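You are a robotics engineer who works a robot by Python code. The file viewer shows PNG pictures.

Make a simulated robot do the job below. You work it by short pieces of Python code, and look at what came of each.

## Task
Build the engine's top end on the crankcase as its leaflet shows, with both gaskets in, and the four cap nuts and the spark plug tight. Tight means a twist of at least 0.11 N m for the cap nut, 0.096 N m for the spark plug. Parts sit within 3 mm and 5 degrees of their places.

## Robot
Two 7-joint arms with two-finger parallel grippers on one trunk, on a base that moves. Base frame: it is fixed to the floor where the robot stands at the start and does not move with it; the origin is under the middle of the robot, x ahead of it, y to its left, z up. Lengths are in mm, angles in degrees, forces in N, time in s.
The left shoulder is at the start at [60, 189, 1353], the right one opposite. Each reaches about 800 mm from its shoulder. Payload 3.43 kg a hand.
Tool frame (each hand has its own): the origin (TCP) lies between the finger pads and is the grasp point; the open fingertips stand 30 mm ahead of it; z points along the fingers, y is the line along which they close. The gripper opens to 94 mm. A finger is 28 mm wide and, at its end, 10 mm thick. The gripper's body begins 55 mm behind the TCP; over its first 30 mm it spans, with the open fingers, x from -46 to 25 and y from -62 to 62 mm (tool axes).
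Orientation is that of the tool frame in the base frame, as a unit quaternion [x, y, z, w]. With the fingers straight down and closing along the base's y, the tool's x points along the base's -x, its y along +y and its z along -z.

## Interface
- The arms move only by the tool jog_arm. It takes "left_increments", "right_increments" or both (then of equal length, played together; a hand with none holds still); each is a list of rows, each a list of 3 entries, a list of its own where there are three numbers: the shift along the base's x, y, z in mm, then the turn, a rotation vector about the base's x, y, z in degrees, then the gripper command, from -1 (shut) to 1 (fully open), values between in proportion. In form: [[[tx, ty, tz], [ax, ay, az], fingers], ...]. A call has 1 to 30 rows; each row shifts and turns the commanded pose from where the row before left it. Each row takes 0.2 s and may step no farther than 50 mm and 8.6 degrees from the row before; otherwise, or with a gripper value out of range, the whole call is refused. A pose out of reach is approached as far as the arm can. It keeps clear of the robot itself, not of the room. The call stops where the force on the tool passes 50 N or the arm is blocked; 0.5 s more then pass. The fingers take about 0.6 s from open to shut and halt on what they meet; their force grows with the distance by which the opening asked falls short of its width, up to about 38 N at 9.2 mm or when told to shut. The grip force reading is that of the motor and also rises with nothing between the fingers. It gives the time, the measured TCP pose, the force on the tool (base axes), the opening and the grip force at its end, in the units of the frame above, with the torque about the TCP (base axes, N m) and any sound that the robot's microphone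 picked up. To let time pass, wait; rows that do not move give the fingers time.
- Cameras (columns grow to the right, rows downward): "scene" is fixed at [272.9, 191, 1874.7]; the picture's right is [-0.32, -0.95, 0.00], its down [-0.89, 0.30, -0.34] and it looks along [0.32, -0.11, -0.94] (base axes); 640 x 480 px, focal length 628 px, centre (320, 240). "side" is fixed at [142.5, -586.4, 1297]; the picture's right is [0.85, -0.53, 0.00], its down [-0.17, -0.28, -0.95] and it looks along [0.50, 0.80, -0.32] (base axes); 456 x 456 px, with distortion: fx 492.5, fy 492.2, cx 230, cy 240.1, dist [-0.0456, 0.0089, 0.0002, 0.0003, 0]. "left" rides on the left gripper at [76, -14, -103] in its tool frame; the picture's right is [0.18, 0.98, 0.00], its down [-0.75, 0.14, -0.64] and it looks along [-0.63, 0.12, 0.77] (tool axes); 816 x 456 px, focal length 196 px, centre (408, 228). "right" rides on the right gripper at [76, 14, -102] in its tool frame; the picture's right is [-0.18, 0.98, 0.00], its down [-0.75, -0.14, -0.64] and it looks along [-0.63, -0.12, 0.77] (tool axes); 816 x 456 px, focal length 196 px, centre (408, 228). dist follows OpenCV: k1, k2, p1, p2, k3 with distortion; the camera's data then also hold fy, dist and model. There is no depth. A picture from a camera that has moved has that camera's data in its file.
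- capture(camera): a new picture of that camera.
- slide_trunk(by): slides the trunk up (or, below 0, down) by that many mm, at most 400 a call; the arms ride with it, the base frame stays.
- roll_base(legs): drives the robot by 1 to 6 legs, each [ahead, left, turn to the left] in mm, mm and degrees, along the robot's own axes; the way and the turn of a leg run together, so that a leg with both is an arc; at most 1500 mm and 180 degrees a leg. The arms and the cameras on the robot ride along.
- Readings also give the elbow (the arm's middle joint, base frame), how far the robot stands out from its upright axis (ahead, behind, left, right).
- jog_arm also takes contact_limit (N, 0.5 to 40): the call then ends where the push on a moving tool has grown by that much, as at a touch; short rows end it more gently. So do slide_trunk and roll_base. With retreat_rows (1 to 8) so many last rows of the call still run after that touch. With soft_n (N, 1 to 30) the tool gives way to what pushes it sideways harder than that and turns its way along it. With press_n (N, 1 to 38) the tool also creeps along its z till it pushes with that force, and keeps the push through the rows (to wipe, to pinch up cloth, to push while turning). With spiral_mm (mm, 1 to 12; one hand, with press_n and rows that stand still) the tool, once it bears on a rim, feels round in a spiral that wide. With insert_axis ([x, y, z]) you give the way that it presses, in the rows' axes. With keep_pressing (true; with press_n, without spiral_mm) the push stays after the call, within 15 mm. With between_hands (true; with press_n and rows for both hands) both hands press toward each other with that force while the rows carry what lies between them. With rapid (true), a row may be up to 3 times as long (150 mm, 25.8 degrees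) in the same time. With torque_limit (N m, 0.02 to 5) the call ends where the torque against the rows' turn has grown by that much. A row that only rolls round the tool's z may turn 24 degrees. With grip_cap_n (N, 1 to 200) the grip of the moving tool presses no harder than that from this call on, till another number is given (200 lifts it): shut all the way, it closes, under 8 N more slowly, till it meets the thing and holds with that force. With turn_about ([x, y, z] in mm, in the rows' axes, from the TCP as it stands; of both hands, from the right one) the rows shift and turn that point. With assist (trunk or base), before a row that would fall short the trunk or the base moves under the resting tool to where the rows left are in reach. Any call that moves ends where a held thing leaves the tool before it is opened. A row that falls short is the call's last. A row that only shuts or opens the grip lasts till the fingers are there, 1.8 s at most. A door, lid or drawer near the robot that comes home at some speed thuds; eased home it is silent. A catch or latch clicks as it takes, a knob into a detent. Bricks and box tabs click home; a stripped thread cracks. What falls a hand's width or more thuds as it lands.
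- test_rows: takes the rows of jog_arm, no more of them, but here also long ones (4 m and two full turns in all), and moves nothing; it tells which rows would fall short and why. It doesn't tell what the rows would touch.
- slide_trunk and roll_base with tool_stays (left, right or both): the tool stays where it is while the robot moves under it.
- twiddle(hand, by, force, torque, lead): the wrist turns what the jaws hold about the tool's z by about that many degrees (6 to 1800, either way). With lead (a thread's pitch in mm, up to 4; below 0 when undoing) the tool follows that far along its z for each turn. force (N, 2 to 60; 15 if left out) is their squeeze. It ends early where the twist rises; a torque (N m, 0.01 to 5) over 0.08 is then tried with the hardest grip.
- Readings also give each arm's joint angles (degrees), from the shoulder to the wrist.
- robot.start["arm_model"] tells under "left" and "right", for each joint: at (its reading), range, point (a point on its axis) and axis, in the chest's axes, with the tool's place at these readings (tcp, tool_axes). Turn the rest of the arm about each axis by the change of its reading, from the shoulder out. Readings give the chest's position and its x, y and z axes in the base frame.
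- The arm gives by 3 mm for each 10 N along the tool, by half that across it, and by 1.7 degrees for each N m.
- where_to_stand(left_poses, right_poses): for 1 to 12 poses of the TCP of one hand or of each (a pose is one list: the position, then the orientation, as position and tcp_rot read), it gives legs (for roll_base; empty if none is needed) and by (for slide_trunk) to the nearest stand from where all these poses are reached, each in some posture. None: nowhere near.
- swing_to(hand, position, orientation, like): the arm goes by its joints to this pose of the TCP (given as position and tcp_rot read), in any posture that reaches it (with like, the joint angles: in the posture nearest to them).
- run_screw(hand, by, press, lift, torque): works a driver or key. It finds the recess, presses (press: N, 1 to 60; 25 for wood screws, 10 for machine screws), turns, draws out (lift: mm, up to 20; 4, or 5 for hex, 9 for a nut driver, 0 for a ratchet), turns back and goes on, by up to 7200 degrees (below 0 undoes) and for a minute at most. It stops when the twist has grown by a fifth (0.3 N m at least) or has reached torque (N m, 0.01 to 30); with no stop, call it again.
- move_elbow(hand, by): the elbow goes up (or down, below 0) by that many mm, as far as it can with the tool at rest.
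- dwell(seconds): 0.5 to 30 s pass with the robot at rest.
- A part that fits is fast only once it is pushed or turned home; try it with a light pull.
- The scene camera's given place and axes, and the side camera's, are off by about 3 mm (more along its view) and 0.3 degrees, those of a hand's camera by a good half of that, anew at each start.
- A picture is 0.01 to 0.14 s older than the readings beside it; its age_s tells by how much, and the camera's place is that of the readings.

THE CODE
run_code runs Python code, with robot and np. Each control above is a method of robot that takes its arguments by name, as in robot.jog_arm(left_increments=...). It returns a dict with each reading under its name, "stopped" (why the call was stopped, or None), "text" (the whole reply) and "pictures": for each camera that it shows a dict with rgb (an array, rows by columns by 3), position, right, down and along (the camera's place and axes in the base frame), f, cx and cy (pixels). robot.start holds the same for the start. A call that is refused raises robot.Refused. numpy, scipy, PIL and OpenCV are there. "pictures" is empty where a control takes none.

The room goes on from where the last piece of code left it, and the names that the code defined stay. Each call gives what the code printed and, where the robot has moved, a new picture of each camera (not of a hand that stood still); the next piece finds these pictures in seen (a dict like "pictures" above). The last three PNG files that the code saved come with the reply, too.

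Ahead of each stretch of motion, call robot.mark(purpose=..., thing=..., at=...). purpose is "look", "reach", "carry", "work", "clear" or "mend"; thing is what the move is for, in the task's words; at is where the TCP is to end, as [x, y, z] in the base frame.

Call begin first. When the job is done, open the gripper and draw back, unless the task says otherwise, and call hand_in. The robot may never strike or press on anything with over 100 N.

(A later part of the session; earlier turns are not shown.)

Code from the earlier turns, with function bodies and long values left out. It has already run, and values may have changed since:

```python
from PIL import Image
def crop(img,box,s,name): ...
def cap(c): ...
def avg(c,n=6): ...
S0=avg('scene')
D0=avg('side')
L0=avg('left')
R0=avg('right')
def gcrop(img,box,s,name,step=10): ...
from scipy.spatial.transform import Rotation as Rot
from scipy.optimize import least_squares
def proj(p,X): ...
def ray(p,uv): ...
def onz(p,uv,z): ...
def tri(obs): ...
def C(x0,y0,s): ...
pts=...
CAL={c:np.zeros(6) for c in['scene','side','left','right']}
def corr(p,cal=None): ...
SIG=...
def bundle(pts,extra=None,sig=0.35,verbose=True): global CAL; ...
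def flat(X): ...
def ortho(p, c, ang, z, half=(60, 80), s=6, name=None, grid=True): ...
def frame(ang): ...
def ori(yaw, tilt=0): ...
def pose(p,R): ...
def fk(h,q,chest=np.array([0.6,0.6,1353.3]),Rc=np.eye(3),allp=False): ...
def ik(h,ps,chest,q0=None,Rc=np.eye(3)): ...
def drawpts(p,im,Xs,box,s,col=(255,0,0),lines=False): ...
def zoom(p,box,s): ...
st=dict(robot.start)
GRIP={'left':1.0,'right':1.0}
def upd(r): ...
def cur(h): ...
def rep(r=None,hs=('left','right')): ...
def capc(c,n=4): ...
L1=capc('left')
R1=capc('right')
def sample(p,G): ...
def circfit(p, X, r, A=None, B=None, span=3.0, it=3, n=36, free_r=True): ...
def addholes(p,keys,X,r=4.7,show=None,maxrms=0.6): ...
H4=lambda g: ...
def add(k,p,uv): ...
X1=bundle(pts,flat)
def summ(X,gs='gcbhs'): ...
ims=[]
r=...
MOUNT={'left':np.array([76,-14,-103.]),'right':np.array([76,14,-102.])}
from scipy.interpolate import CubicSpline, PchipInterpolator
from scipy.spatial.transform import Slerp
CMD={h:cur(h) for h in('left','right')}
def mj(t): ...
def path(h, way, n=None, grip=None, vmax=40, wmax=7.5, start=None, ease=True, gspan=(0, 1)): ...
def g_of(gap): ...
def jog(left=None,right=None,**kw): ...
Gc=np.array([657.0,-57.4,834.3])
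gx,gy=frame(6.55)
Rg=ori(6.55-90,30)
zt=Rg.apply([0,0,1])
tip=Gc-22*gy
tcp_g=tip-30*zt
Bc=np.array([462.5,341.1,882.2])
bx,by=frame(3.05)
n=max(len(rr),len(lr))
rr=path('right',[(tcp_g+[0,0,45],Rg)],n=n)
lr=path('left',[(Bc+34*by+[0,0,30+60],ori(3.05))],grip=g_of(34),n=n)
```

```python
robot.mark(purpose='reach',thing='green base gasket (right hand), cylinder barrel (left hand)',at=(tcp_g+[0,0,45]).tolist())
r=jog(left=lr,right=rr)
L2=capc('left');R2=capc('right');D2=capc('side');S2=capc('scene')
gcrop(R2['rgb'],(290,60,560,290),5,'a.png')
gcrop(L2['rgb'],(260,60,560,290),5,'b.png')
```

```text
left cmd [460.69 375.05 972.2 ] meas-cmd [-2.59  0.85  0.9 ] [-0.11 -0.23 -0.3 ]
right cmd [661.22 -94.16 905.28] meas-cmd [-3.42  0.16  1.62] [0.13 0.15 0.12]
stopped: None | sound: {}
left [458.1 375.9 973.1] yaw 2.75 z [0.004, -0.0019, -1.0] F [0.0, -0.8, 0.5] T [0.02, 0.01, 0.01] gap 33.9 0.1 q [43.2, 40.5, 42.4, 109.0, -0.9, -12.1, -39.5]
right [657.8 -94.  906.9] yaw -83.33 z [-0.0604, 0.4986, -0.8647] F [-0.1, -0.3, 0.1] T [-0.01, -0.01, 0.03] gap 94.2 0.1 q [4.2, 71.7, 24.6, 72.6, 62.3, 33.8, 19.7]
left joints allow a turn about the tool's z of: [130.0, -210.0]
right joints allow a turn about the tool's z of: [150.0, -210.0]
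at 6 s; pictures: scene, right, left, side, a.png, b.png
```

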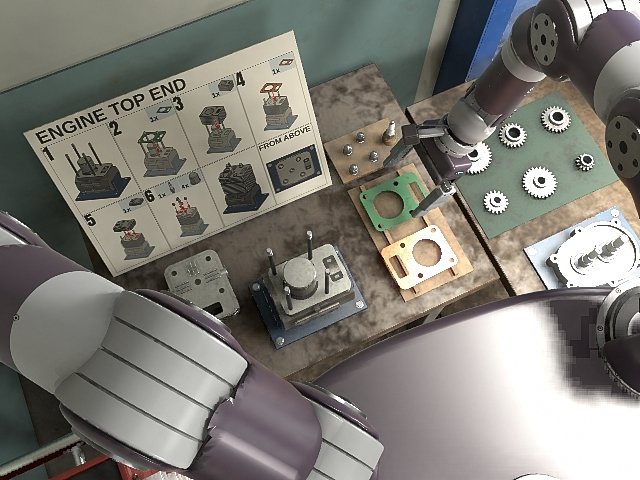

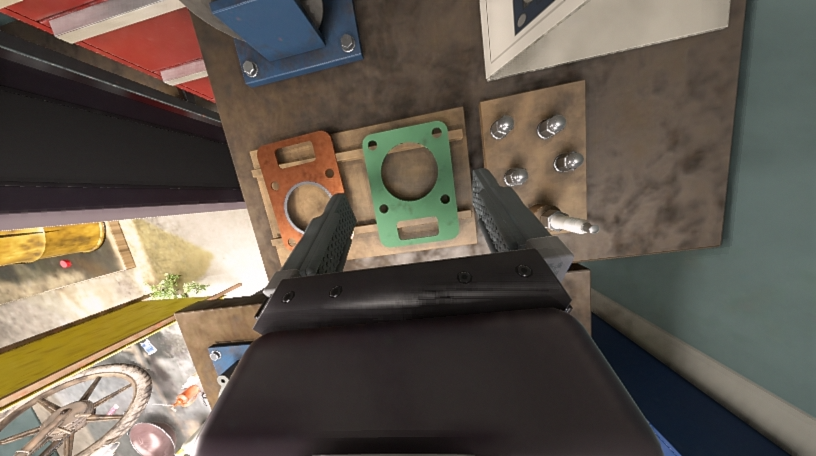

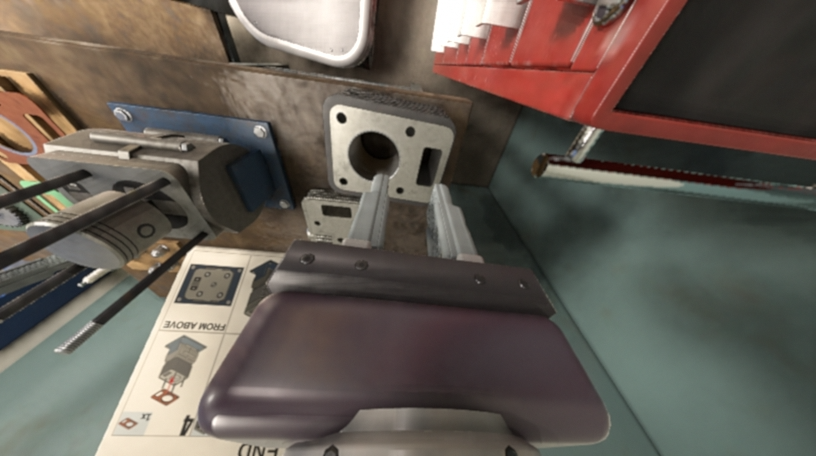

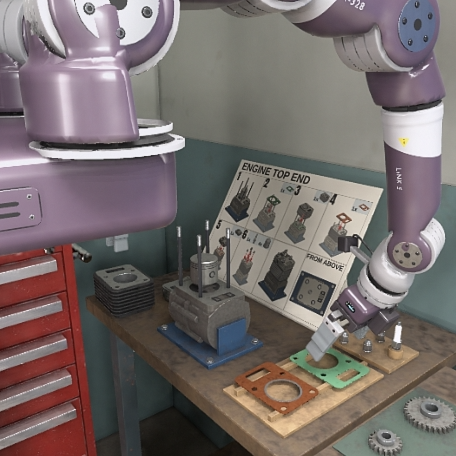

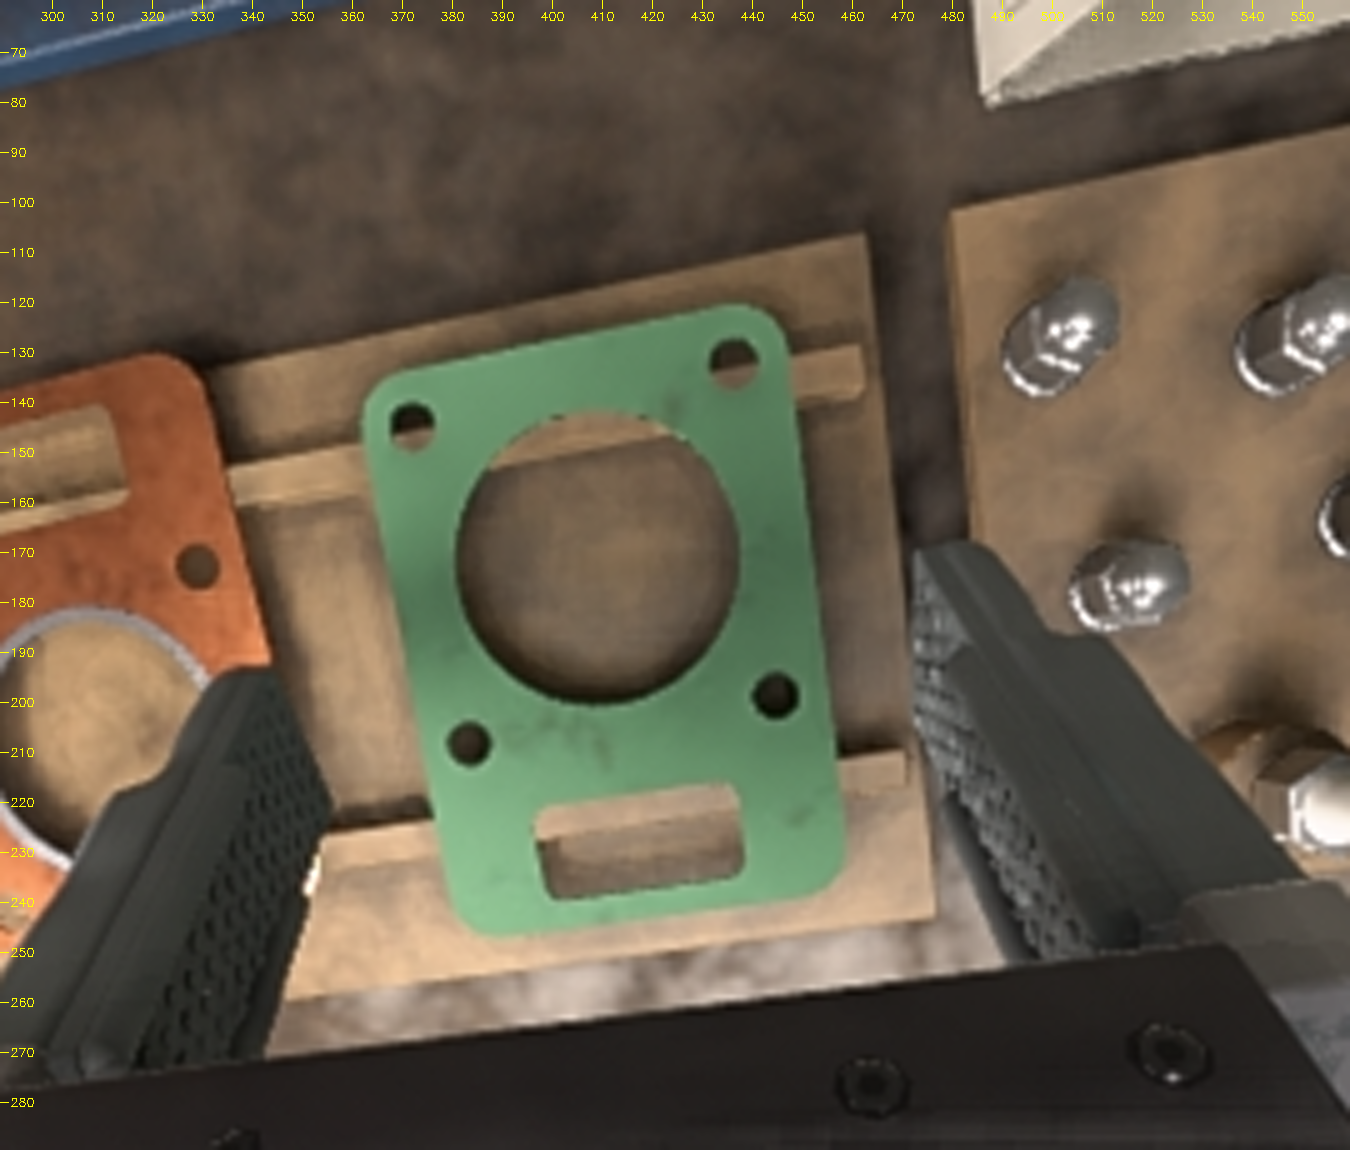

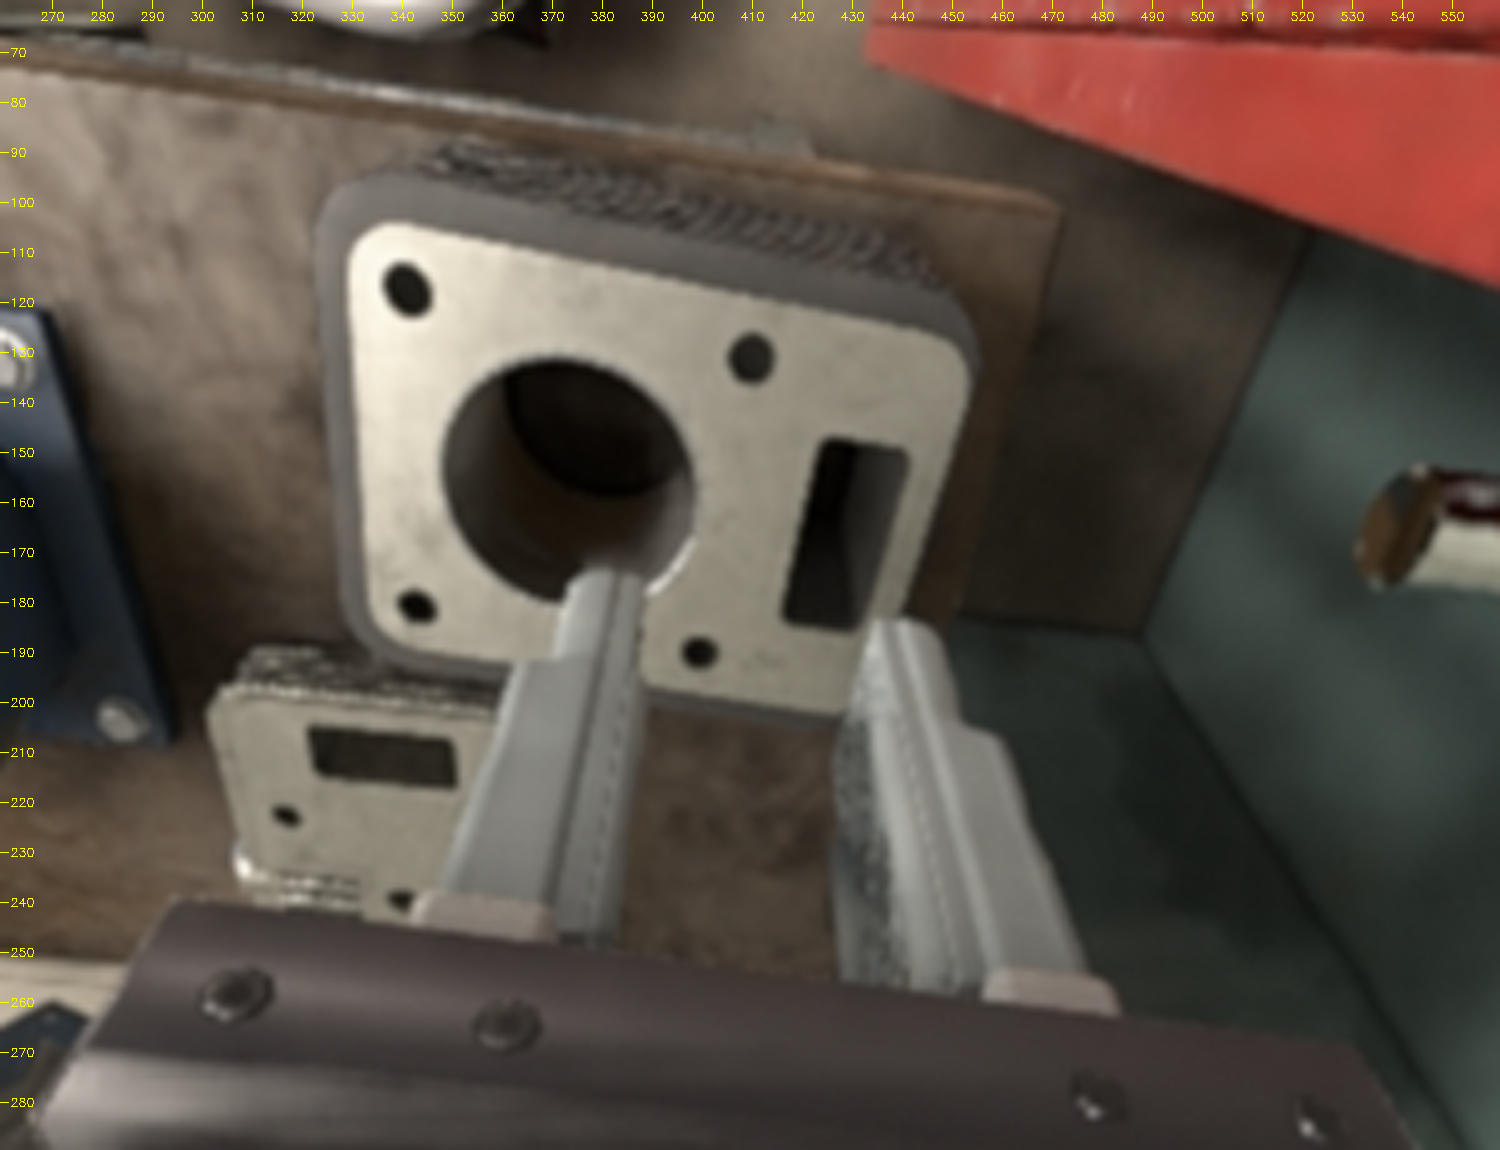

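```python
from scipy.sparse import lil_matrix
PP={}   # per-picture pose noise for hand cameras
def corr(p,cal=None,pp=None):
    cal=CAL if cal is None else cal; pp=PP if pp is None else pp
    c=cal[p['cam']]+pp.get(id(p),0)
    M=np.stack([p['right'],p['down'],p['along']],1)
    U,_,Vt=np.linalg.svd(M);M=U@Vt
    q=dict(p); q['position']=p['position']+M@c[:3]
    M2=M@Rot.from_rotvec(np.radians(c[3:])).as_matrix()
    q['right'],q['down'],q['along']=M2.T
    return q
PSIG=np.array([.6,.6,.6,.08,.08,.08])
XX={}
def bundle(pts,extra=None,sig=0.3,verbose=True):
    global CAL,PP,XX
    keys=list(pts); cams=list(CAL)
    pics={id(o[0]):o[0] for k in keys for o in pts[k]}
    hp=[i for i,p in pics.items() if p['cam'] in('left','right')]
    x0=np.concatenate([CAL[c] for c in cams]+[PP.get(i,np.zeros(6)) for i in hp]+[XX[k] if k in XX else tri([(corr(o[0]),o[1]) for o in pts[k]])[0] for k in keys])
    o1=24+6*len(hp)
    obs={i:([j for j,k in enumerate(keys) for o in pts[k] if id(o[0])==i],np.array([o[1] for k in keys for o in pts[k] if id(o[0])==i]),np.array([(o[2] if len(o)>2 else sig) for k in keys for o in pts[k] if id(o[0])==i])) for i in pics}
    def un(x): return {c:x[6*i:6*i+6] for i,c in enumerate(cams)},{i:x[24+6*j:30+6*j] for j,i in enumerate(hp)},x[o1:].reshape(-1,3)
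    def f(x):
        cal,pp,X=un(x); r=[cal[c]/SIG[c] for c in cams]+[pp[i]/PSIG for i in hp]
        for i,p in pics.items():
            js,uv,sg=obs[i]; r.append(((proj(corr(p,cal,pp),X[js])-uv)/sg[:,None]).ravel())
        if extra: r.append(np.array(extra(dict(zip(keys,X)))))
        return np.concatenate(r)
    s=least_squares(f,x0,loss='soft_l1',f_scale=2.0,max_nfev=40)
    CAL,pp,X=un(s.x); PP.update(pp); X=dict(zip(keys,X)); XX.update(X)
    for c in cams: print(c,CAL[c])
    print('pic noise',[(pics[i]['cam'][0],np.round(pp[i],2).tolist()) for i in hp[-4:]])
    if verbose:
        for k in keys: print(k,X[k],[(o[0]['cam'][:2],np.round(proj(corr(o[0]),X[k])[0]-o[1],1).tolist()) for o in pts[k]])
    return X
print('R2');addholes(R2,H4('g')+['c_farL'],X1)
print('L2');addholes(L2,H4('b'),X1)
r2=C(290,60,5)
add('nb_nl',R2,r2(951,211))
gcrop(S2['rgb'],(240,220,380,355),8,'a.png')
gcrop(R2['rgb'],(470,70,620,250),7,'b.png')
gcrop(D2['rgb'],(290,280,420,390),9,'c.png')
```

```text
R2
g_nearR [1.22 0.29] 3.67 0.91 False
g_farR [ 0.67 -0.93] 3.32 0.89 False
g_farL [-0.11  1.03] 3.48 1.07 False
g_nearL [0.64 0.66] 3.72 0.9 False
c_farL [-0.58 -1.14] 4.8 1.55 False
L2
b_nearR [ 0.11 -0.59] 4.23 0.07 True
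b_farR [ 0.57 -0.67] 3.9 0.12 True
b_farL [ 0.57 -0.22] 3.9 0.07 True
b_nearL [ 0.06 -0.14] 4.26 0.08 True
at 6 s; pictures: a.png, b.png, c.png
```

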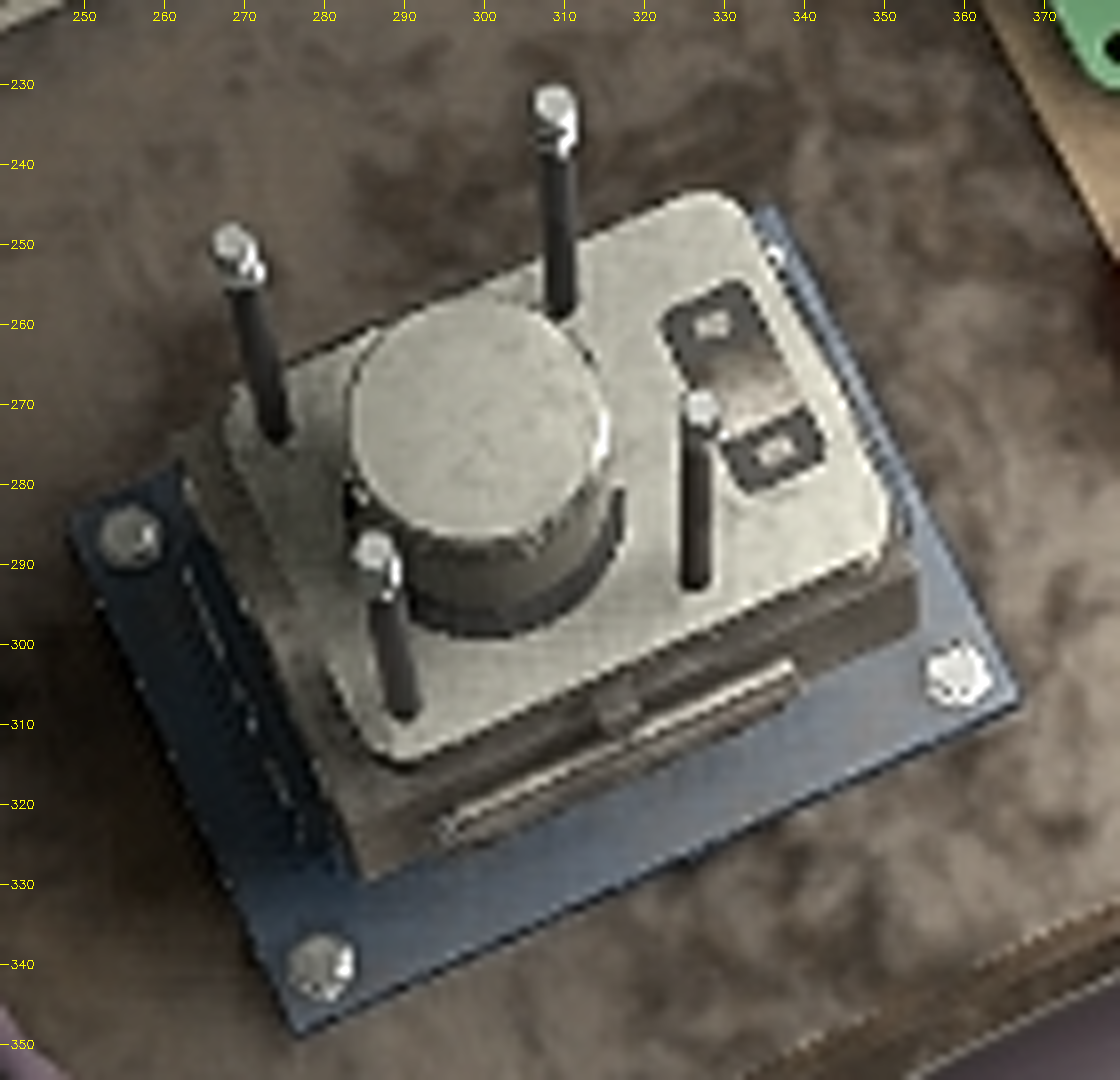

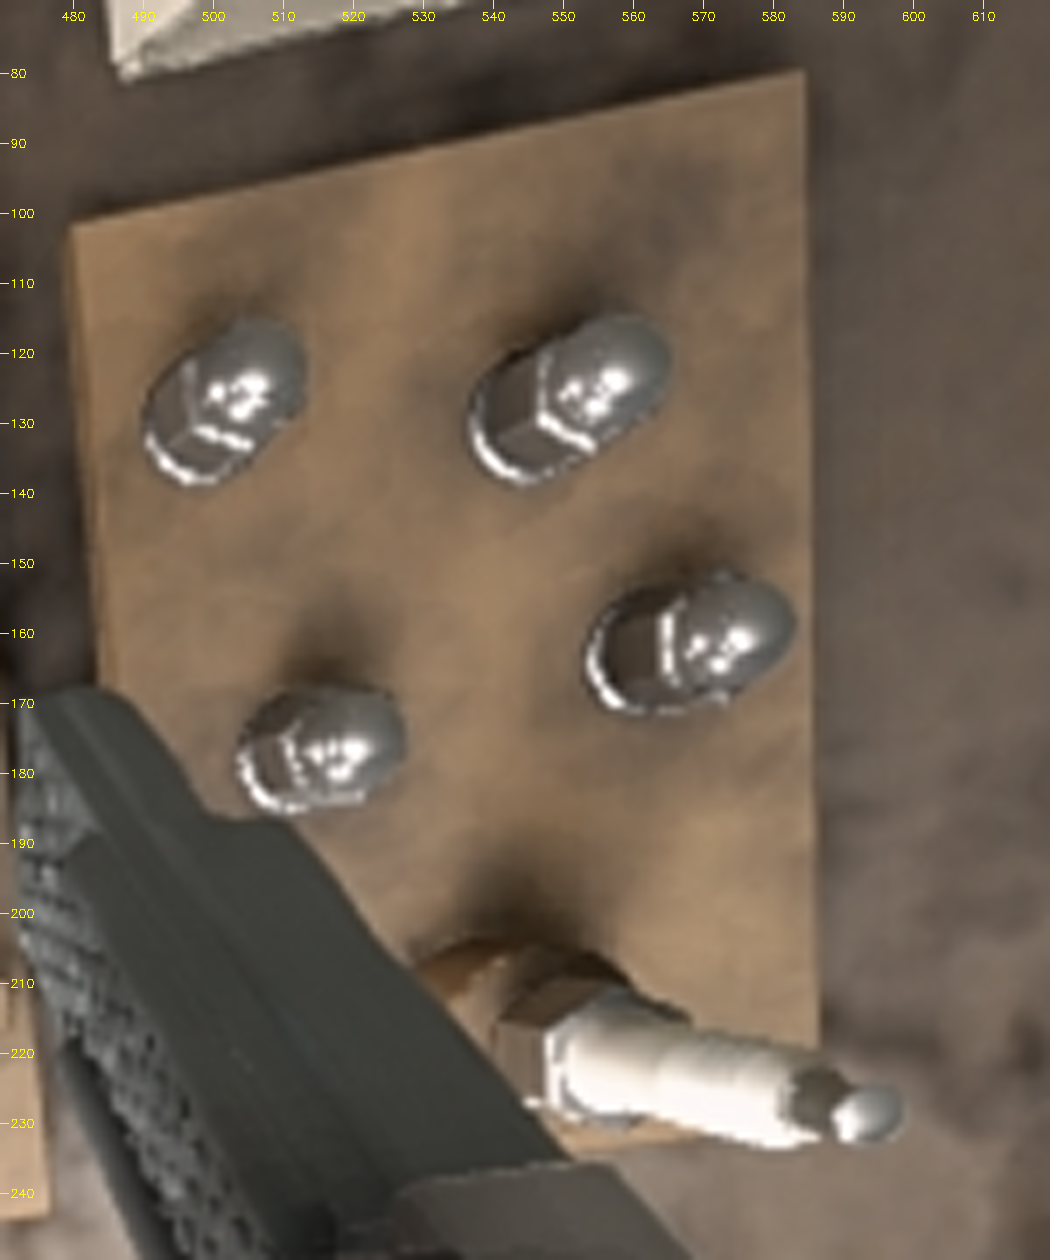

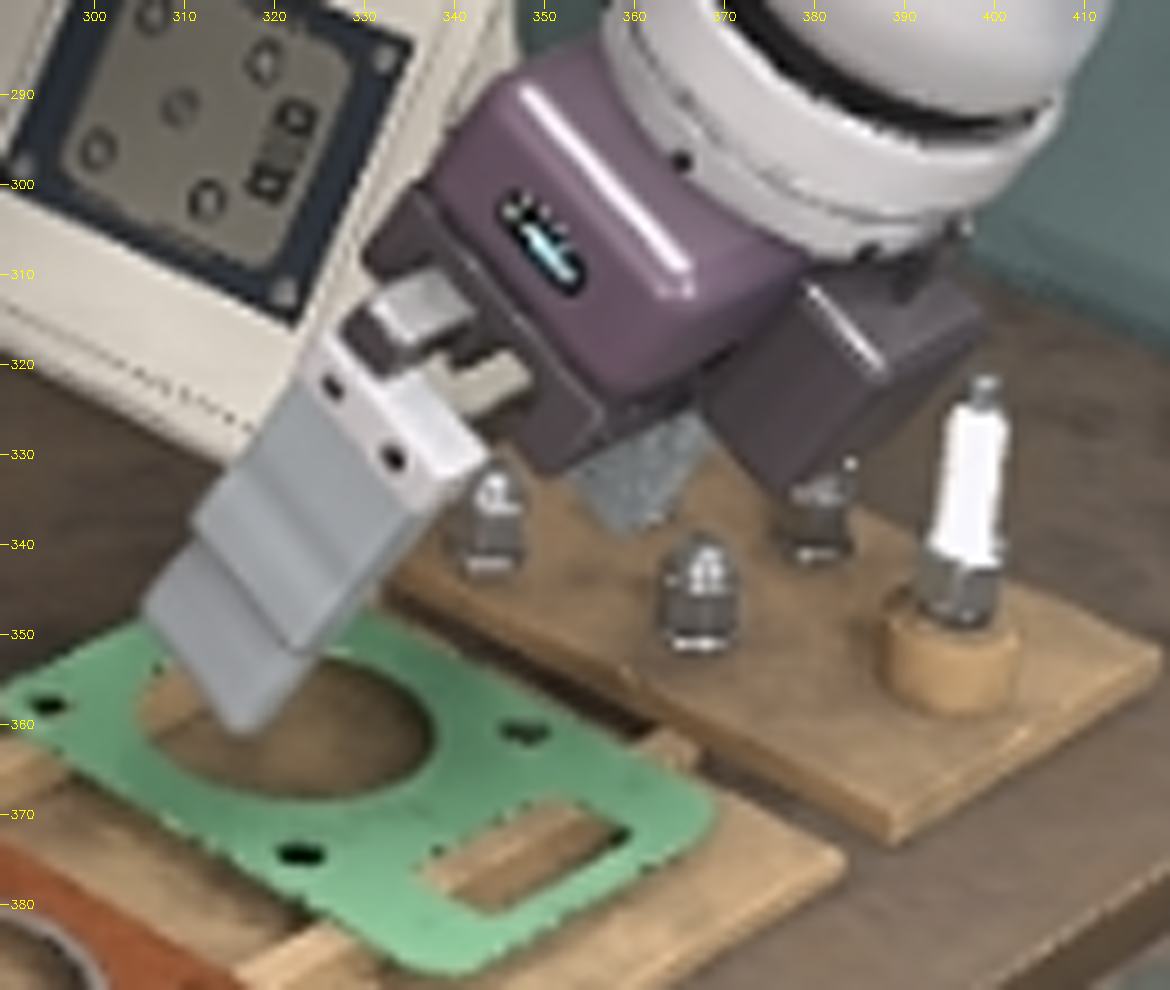

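```python
for k,v in {'g_nearL':(412,427),'g_farL':(734,363),'g_nearR':(469,743),'g_farR':(775,695),'c_farL':(198,567)}.items(): add(k,R2,r2(*v))
s2=C(240,220,8)
for k,v in {'s_farL':(232,244),'s_farR':(553,104),'s_nearL':(373,550),'s_nearR':(701,408),'piston':(479,419),'sb_nearR':(695,578),'sb_nearL':(403,708),'bolt_nl':(323,964),'bolt_nr':(957,675)}.items():
    pts[k]=[o for o in pts[k] if o[0] is not S0]; add(k,S2,s2(*v))
r2b=C(470,70,7); add('nb_nl',R2,r2b(74,225)); add('nb_fl',R2,r2b(804,68)); add('plug_top',R2,r2b(885,1112))
X2=bundle(pts,flat); summ(X2)
def tcp_est(h,p):
    # TCP from the reading and from the camera's given place
    T,Rr=p[h+'_pose']; return (T+p['position']-Rr.apply(MOUNT[h]))/2,Rr
for h,p in(('left',L2),('right',R2)): print(h,p[h+'_pose'][0],p['position']-p[h+'_pose'][1].apply(MOUNT[h]))
box=(290,280,420,390);s=9
im=zoom(D2,box,s);T,Rr=tcp_est('right',R2)
for sg in(1,-1): drawpts(D2,im,T+Rr.apply([[-14,47*sg,30],[14,47*sg,30],[14,57*sg,30],[-14,57*sg,30]]),np.array(box[:2]),s,(0,255,0),lines=True)
Image.fromarray(im).save('a.png')
box=(290,100,540,260);s=5
im=zoom(R2,box,s)
for sg in(1,-1): drawpts(R2,im,T+Rr.apply([[-14,47*sg,30],[14,47*sg,30],[14,57*sg,30],[-14,57*sg,30]]),np.array(box[:2]),s,(0,255,0),lines=True)
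Image.fromarray(im).save('b.png')
ortho(R2,np.mean([X2[k] for k in H4('g')],0),6.5,X2['g_farL'][2],half=(70,90),s=6,name='c.png');
```

```text
scene [-5.11  2.02  2.16 -0.17 -0.1  -0.1 ]
side [ 0.4  -0.54  5.93 -0.06  0.03  0.06]
left [-0.48 -0.4  -5.76 -0.03 -0.07 -0.03]
right [-0.6  -2.14 -0.19  0.03 -0.12  0.12]
pic noise [('r', [-0.33, -0.75, 0.34, 0.03, 0.02, -0.06]), ('l', [-0.17, 0.23, -0.28, -0.01, -0.01, -0.02]), ('l', [0.26, -0.16, -0.07, -0.01, 0.01, 0.01]), ('l', [-0.17, -0.13, 0.05, 0.01, -0.01, 0.0])]
g_farL [679.34 -22.64 838.03] [('sc', [0.0, 0.2]), ('si', [0.1, 0.3]), ('ri', [-1.0, 0.1]), ('ri', [0.1, -0.2])]
g_nearL [618.07 -29.72 837.86] [('sc', [0.2, 0.1]), ('si', [-0.1, -0.1]), ('ri', [-0.5, 0.3]), ('ri', [0.1, -0.1])]
g_farR [686.14 -83.7  837.91] [('sc', [0.0, 0.3]), ('si', [-0.1, -0.0]), ('ri', [-0.2, 0.2]), ('ri', [0.2, 0.0]), ('ri', [0.2, 0.1])]
g_nearR [624.99 -90.86 837.83] [('sc', [-0.1, 0.1]), ('si', [-0.0, -0.2]), ('ri', [0.1, 0.1]), ('le', [0.0, -0.2]), ('ri', [0.2, 0.1]), ('ri', [0.0, 0.2])]
c_farL [572.05 -53.16 837.79] [('sc', [0.0, -0.1]), ('si', [0.5, 0.0]), ('ri', [-0.1, -0.1]), ('le', [-0.1, -0.4]), ('ri', [0.1, -0.0]), ('ri', [-0.1, -0.2])]
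c_nearL [510.95 -62.72 837.86] [('sc', [-0.1, 0.2]), ('si', [0.0, 0.0]), ('ri', [-0.0, -0.2]), ('le', [-0.0, 0.1]), ('ri', [-0.1, 0.2])]
c_farR [ 581.53 -114.62  837.77] [('sc', [-0.1, 0.1]), ('si', [0.1, -0.2]), ('ri', [-0.2, -0.2]), ('ri', [-0.0, -0.0])]
c_nearR [ 519.92 -124.12  837.84] [('sc', [-0.0, 0.2]), ('si', [0.2, -0.0]), ('ri', [0.1, 0.1]), ('ri', [0.0, -0.1])]
b_farR [491.35 310.44 885.41] [('sc', [0.1, 0.0]), ('si', [0.1, -0.2]), ('ri', [0.2, -0.4]), ('le', [0.1, 0.1]), ('le', [-0.0, 0.1]), ('ri', [-0.1, 0.0]), ('le', [0.0, -0.1])]
b_nearR [429.44 307.13 885.35] [('sc', [0.1, -0.1]), ('si', [0.1, -0.1]), ('ri', [-0.1, -0.1]), ('le', [0.1, 0.0]), ('le', [0.0, 0.0])]
b_farL [487.96 372.35 885.34] [('sc', [-0.0, -0.0]), ('si', [0.1, -0.1]), ('ri', [-0.1, 0.1]), ('le', [0.2, -0.2]), ('le', [0.0, -0.0]), ('le', [-0.0, -0.0])]
b_nearL [426.14 368.98 885.32] [('sc', [-0.1, 0.0]), ('si', [0.1, -0.1]), ('ri', [-0.1, -0.0]), ('le', [0.1, 0.0]), ('le', [0.0, -0.1]), ('le', [-0.0, 0.1])]
h_farL [642.36 335.32 853.37] [('sc', [0.1, -0.2]), ('le', [-0.1, -0.1]), ('le', [0.1, -0.0]), ('ri', [0.3, 0.1])]
h_farR [649.18 273.94 853.48] [('sc', [0.0, 0.1]), ('le', [-0.0, -0.1]), ('le', [-0.0, 0.0]), ('ri', [0.0, 0.2])]
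h_nearL [580.58 328.61 853.51] [('sc', [-0.1, 0.0]), ('le', [0.0, -0.0]), ('ri', [-0.2, -0.1]), ('le', [-0.0, 0.0]), ('ri', [0.1, 0.0])]
h_nearR [587.67 267.   853.49] [('sc', [0.0, 0.0]), ('le', [0.1, -0.2]), ('le', [-0.0, 0.1])]
h_c [614.98 301.11 853.47] [('sc', [-0.0, 0.1]), ('le', [-0.0, 0.0]), ('le', [-0.0, 0.1])]
s_farL [ 566.46  175.84 1036.38] [('si', [0.1, 0.0]), ('ri', [0.0, 0.2]), ('le', [0.1, -0.5]), ('ri', [0.1, 0.3]), ('sc', [-0.1, -0.1])]
s_farR [ 573.66  114.3  1036.47] [('si', [0.2, -0.0]), ('le', [-0.0, -0.2]), ('sc', [-0.2, -0.0])]
s_nearL [ 505.03  168.67 1036.66] [('si', [-0.2, 0.0]), ('ri', [0.2, 0.6]), ('le', [-0.1, -0.2]), ('le', [0.4, 0.1]), ('ri', [-0.3, -0.1]), ('sc', [0.1, 0.2])]
s_nearR [ 512.03  107.07 1036.4 ] [('si', [0.0, 0.0]), ('ri', [0.3, 0.0]), ('le', [0.1, -0.0]), ('le', [-0.0, 0.0]), ('sc', [-0.0, -0.1])]
sb_farR [573.63 114.24 923.83] [('sc', [0.1, -0.7]), ('si', [0.0, 0.1]), ('le', [0.4, -0.0]), ('ri', [-0.1, -0.5])]
sb_nearL [505.01 168.94 923.71] [('si', [-0.1, 0.0]), ('ri', [-0.1, 0.1]), ('le', [-0.2, 0.1]), ('le', [-0.3, 0.2]), ('ri', [0.1, -0.5]), ('sc', [-0.1, -0.1])]
sb_nearR [512.18 107.38 923.71] [('si', [0.1, -0.2]), ('ri', [-0.2, -0.2]), ('le', [-0.2, 0.1]), ('le', [0.0, -0.3]), ('ri', [-0.1, -0.1]), ('sc', [-0.3, -0.3])]
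piston [538.41 141.34 979.56] [('si', [-0.6, -0.1]), ('le', [-0.1, -0.0]), ('le', [-0.8, 0.4]), ('sc', [-0.3, 0.5])]
plug_top [ 779.18 -105.28  894.37] [('sc', [-0.3, -0.2]), ('si', [0.2, -0.3]), ('ri', [-0.2, 0.0])]
nut1 [738.62 -21.17 836.56] [('sc', [0.1, -0.2]), ('si', [-0.1, -0.2]), ('ri', [-0.0, -0.3])]
nut2 [779.66 -23.96 836.7 ] [('sc', [0.0, -0.2]), ('si', [-0.1, 0.2]), ('ri', [0.2, -0.1])]
nut3 [796.49 -54.74 836.75] [('sc', [0.0, -0.3]), ('si', [-0.2, 0.5]), ('ri', [0.3, -0.1])]
nut4 [751.66 -65.48 836.52] [('sc', [0.3, -0.1]), ('si', [-0.1, -0.0]), ('ri', [0.5, 0.2])]
board_nr [ 494.51 -157.94  824.79] [('sc', [0.1, -0.2]), ('si', [-0.6, -0.1]), ('ri', [-0.4, 0.1]), ('le', [-0.1, 0.2])]
board_nl [478.73 -23.65 825.1 ] [('sc', [-0.4, -0.0]), ('si', [0.1, 0.3]), ('ri', [0.1, -0.3]), ('le', [-0.3, 0.1])]
board_fr [ 721.11 -131.61  824.99] [('sc', [-0.0, -0.1]), ('si', [-0.1, 0.1])]
nb_nr [ 736.51 -130.09  827.65] [('sc', [-0.1, 0.4]), ('si', [0.3, -0.1])]
nb_nl [720.61   3.59 827.46] [('sc', [-0.0, 0.5]), ('si', [0.2, -0.1]), ('ri', [0.1, 0.0])]
nb_fl [807.97  13.47 828.46] [('sc', [-0.1, -0.2]), ('si', [-0.6, 0.0]), ('ri', [0.1, 0.1])]
bolt_nl [480.5  197.56 829.27] [('si', [0.0, 0.3]), ('le', [0.3, 0.8]), ('ri', [0.3, 0.1]), ('sc', [0.5, 0.1])]
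bolt_nr [497.4   51.43 829.95] [('si', [-0.1, 0.4]), ('le', [0.1, 0.3]), ('ri', [1.0, 0.2]), ('sc', [0.4, -0.1])]
g [652.14 -56.73 837.91] [61.5, 61.6, 61.4, 61.7] 6.64 6.41
c [546.11 -88.65 837.82] [62.1, 62.3, 62.2, 61.8] 8.83 8.54
b [458.72 339.73 885.36] [61.9, 62.0, 62.0, 61.9] 3.09 3.10
h [614.95 301.22 853.46] [62.0, 61.9, 61.8, 62.1] 6.32 6.46
s [ 539.29  141.47 1036.48] [62.0, 62.1, 62.0, 61.8] 6.68 6.58
left [458.1 375.9 973.1] [458.66 375.13 973.77]
right [657.8 -94.  906.9] [656.48 -95.05 906.76]
at 6 s; pictures: a.png, b.png, c.png
```

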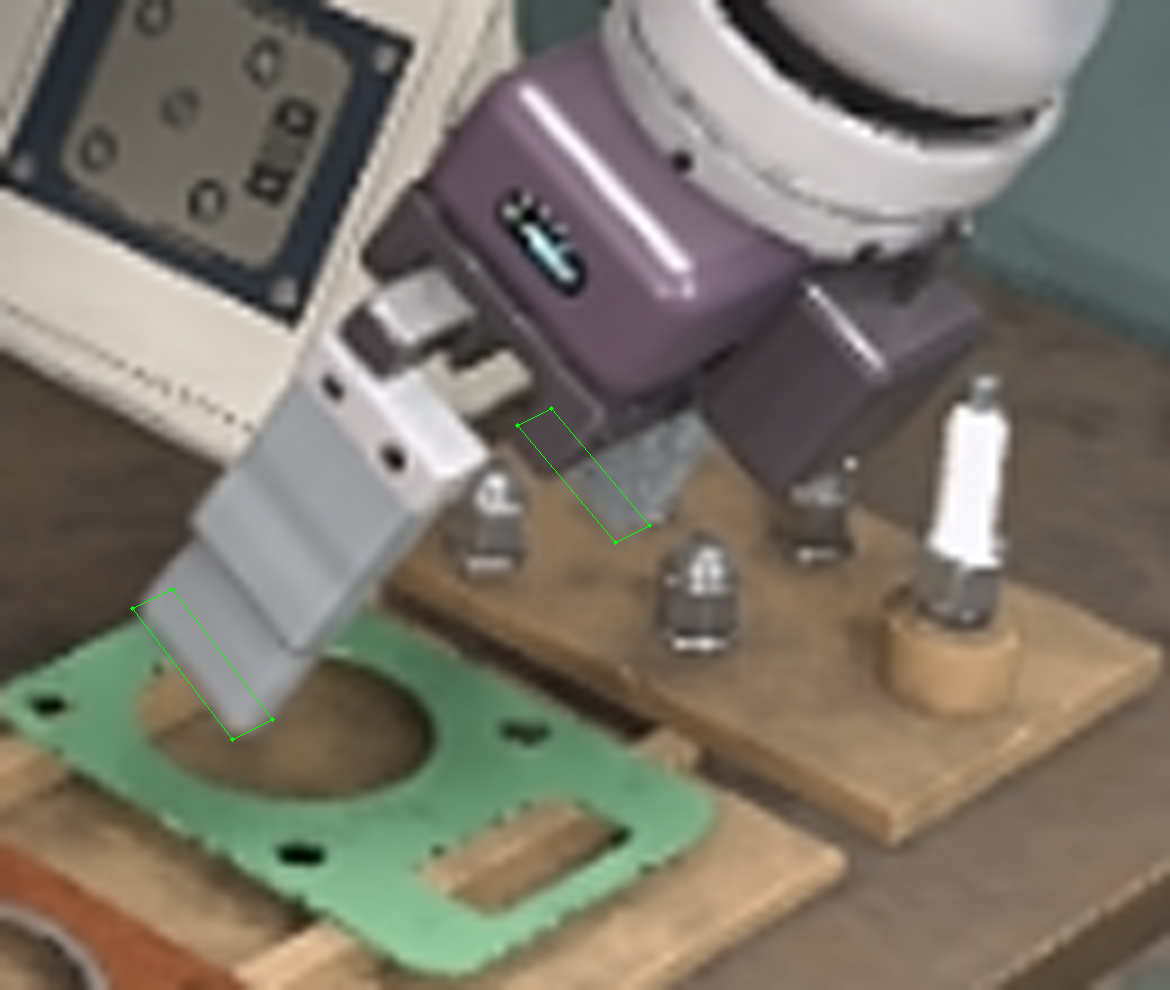

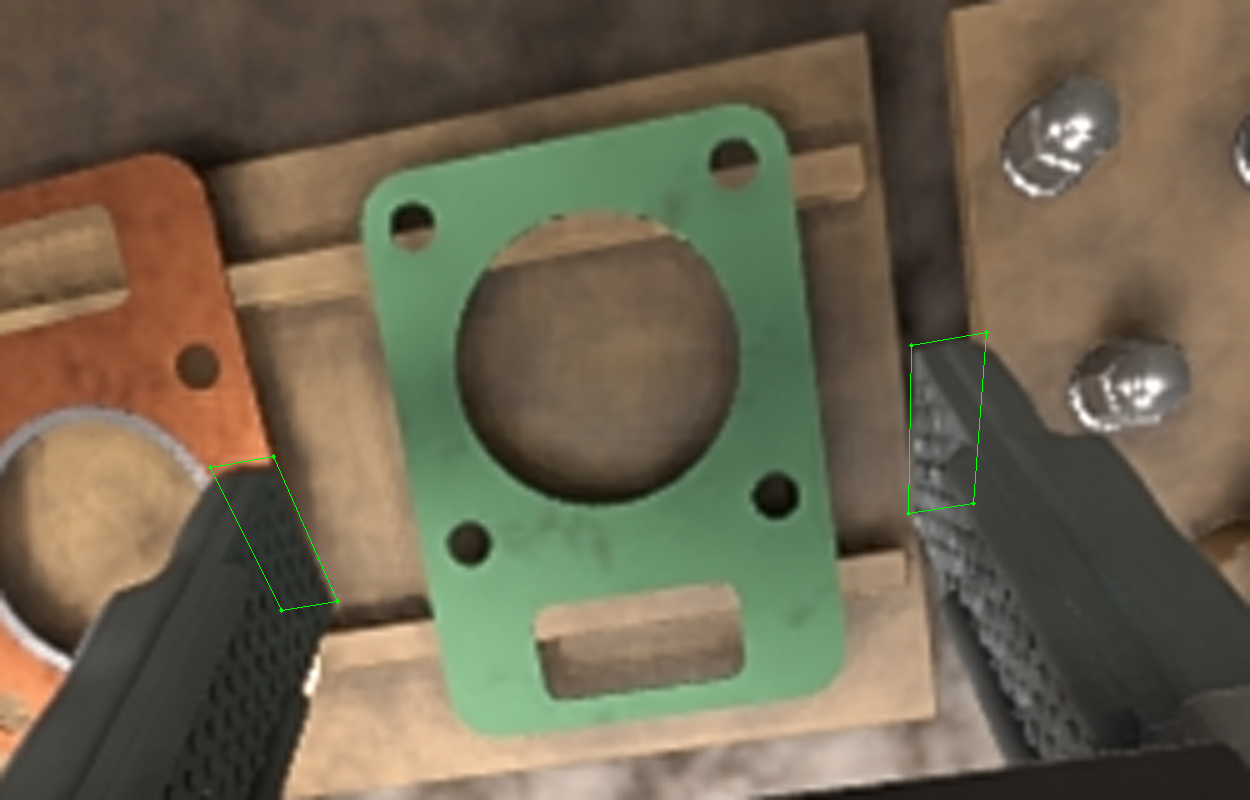

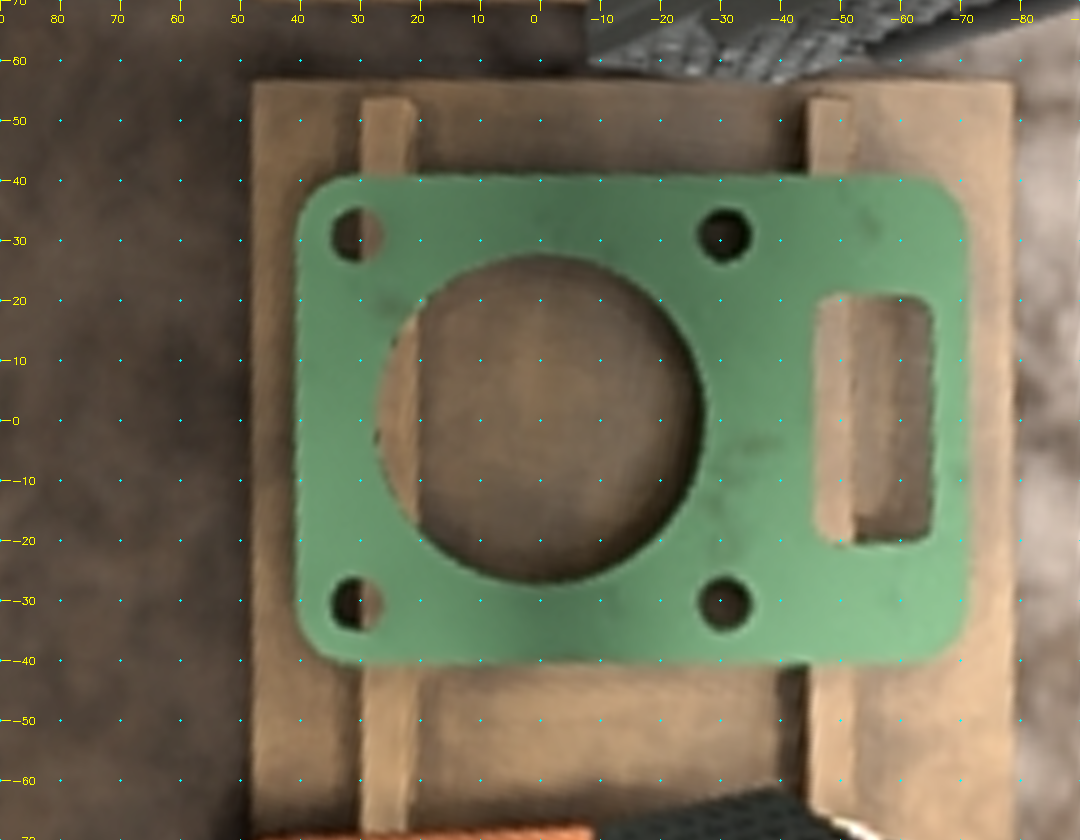

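```python
MOUNT={'left':np.array([76,-14,-102.5]),'right':np.array([76,14,-102.5])}
TC={'left':dict(cam='left',position=MOUNT['left'],right=np.array([.1843,.9829,0]),down=np.array([-.7540,.1414,-.6414]),along=np.array([-.6304,.1182,.7672]),f=196.1,cx=408.,cy=228.),
    'right':dict(cam='right',position=MOUNT['right'],right=np.array([-.1843,.9829,0]),down=np.array([-.7540,-.1414,-.6414]),along=np.array([-.6304,-.1182,.7672]),f=196.1,cx=408.,cy=228.)}
for h,p,g in(('right',R2,94.2),('left',L1,93.8)):
    row=[]
    for box in ([(325,160,365,225),(450,180,490,245)] if h=='left' else [(325,180,365,245),(455,160,495,225)]):
        gcrop(p['rgb'],box,14,'t.png',step=5); row.append(np.array(Image.open('t.png')))
    Image.fromarray(np.hstack(row)).save(h+'.png')
```

```text
at 6 s; pictures: right.png, t.png, left.png
```

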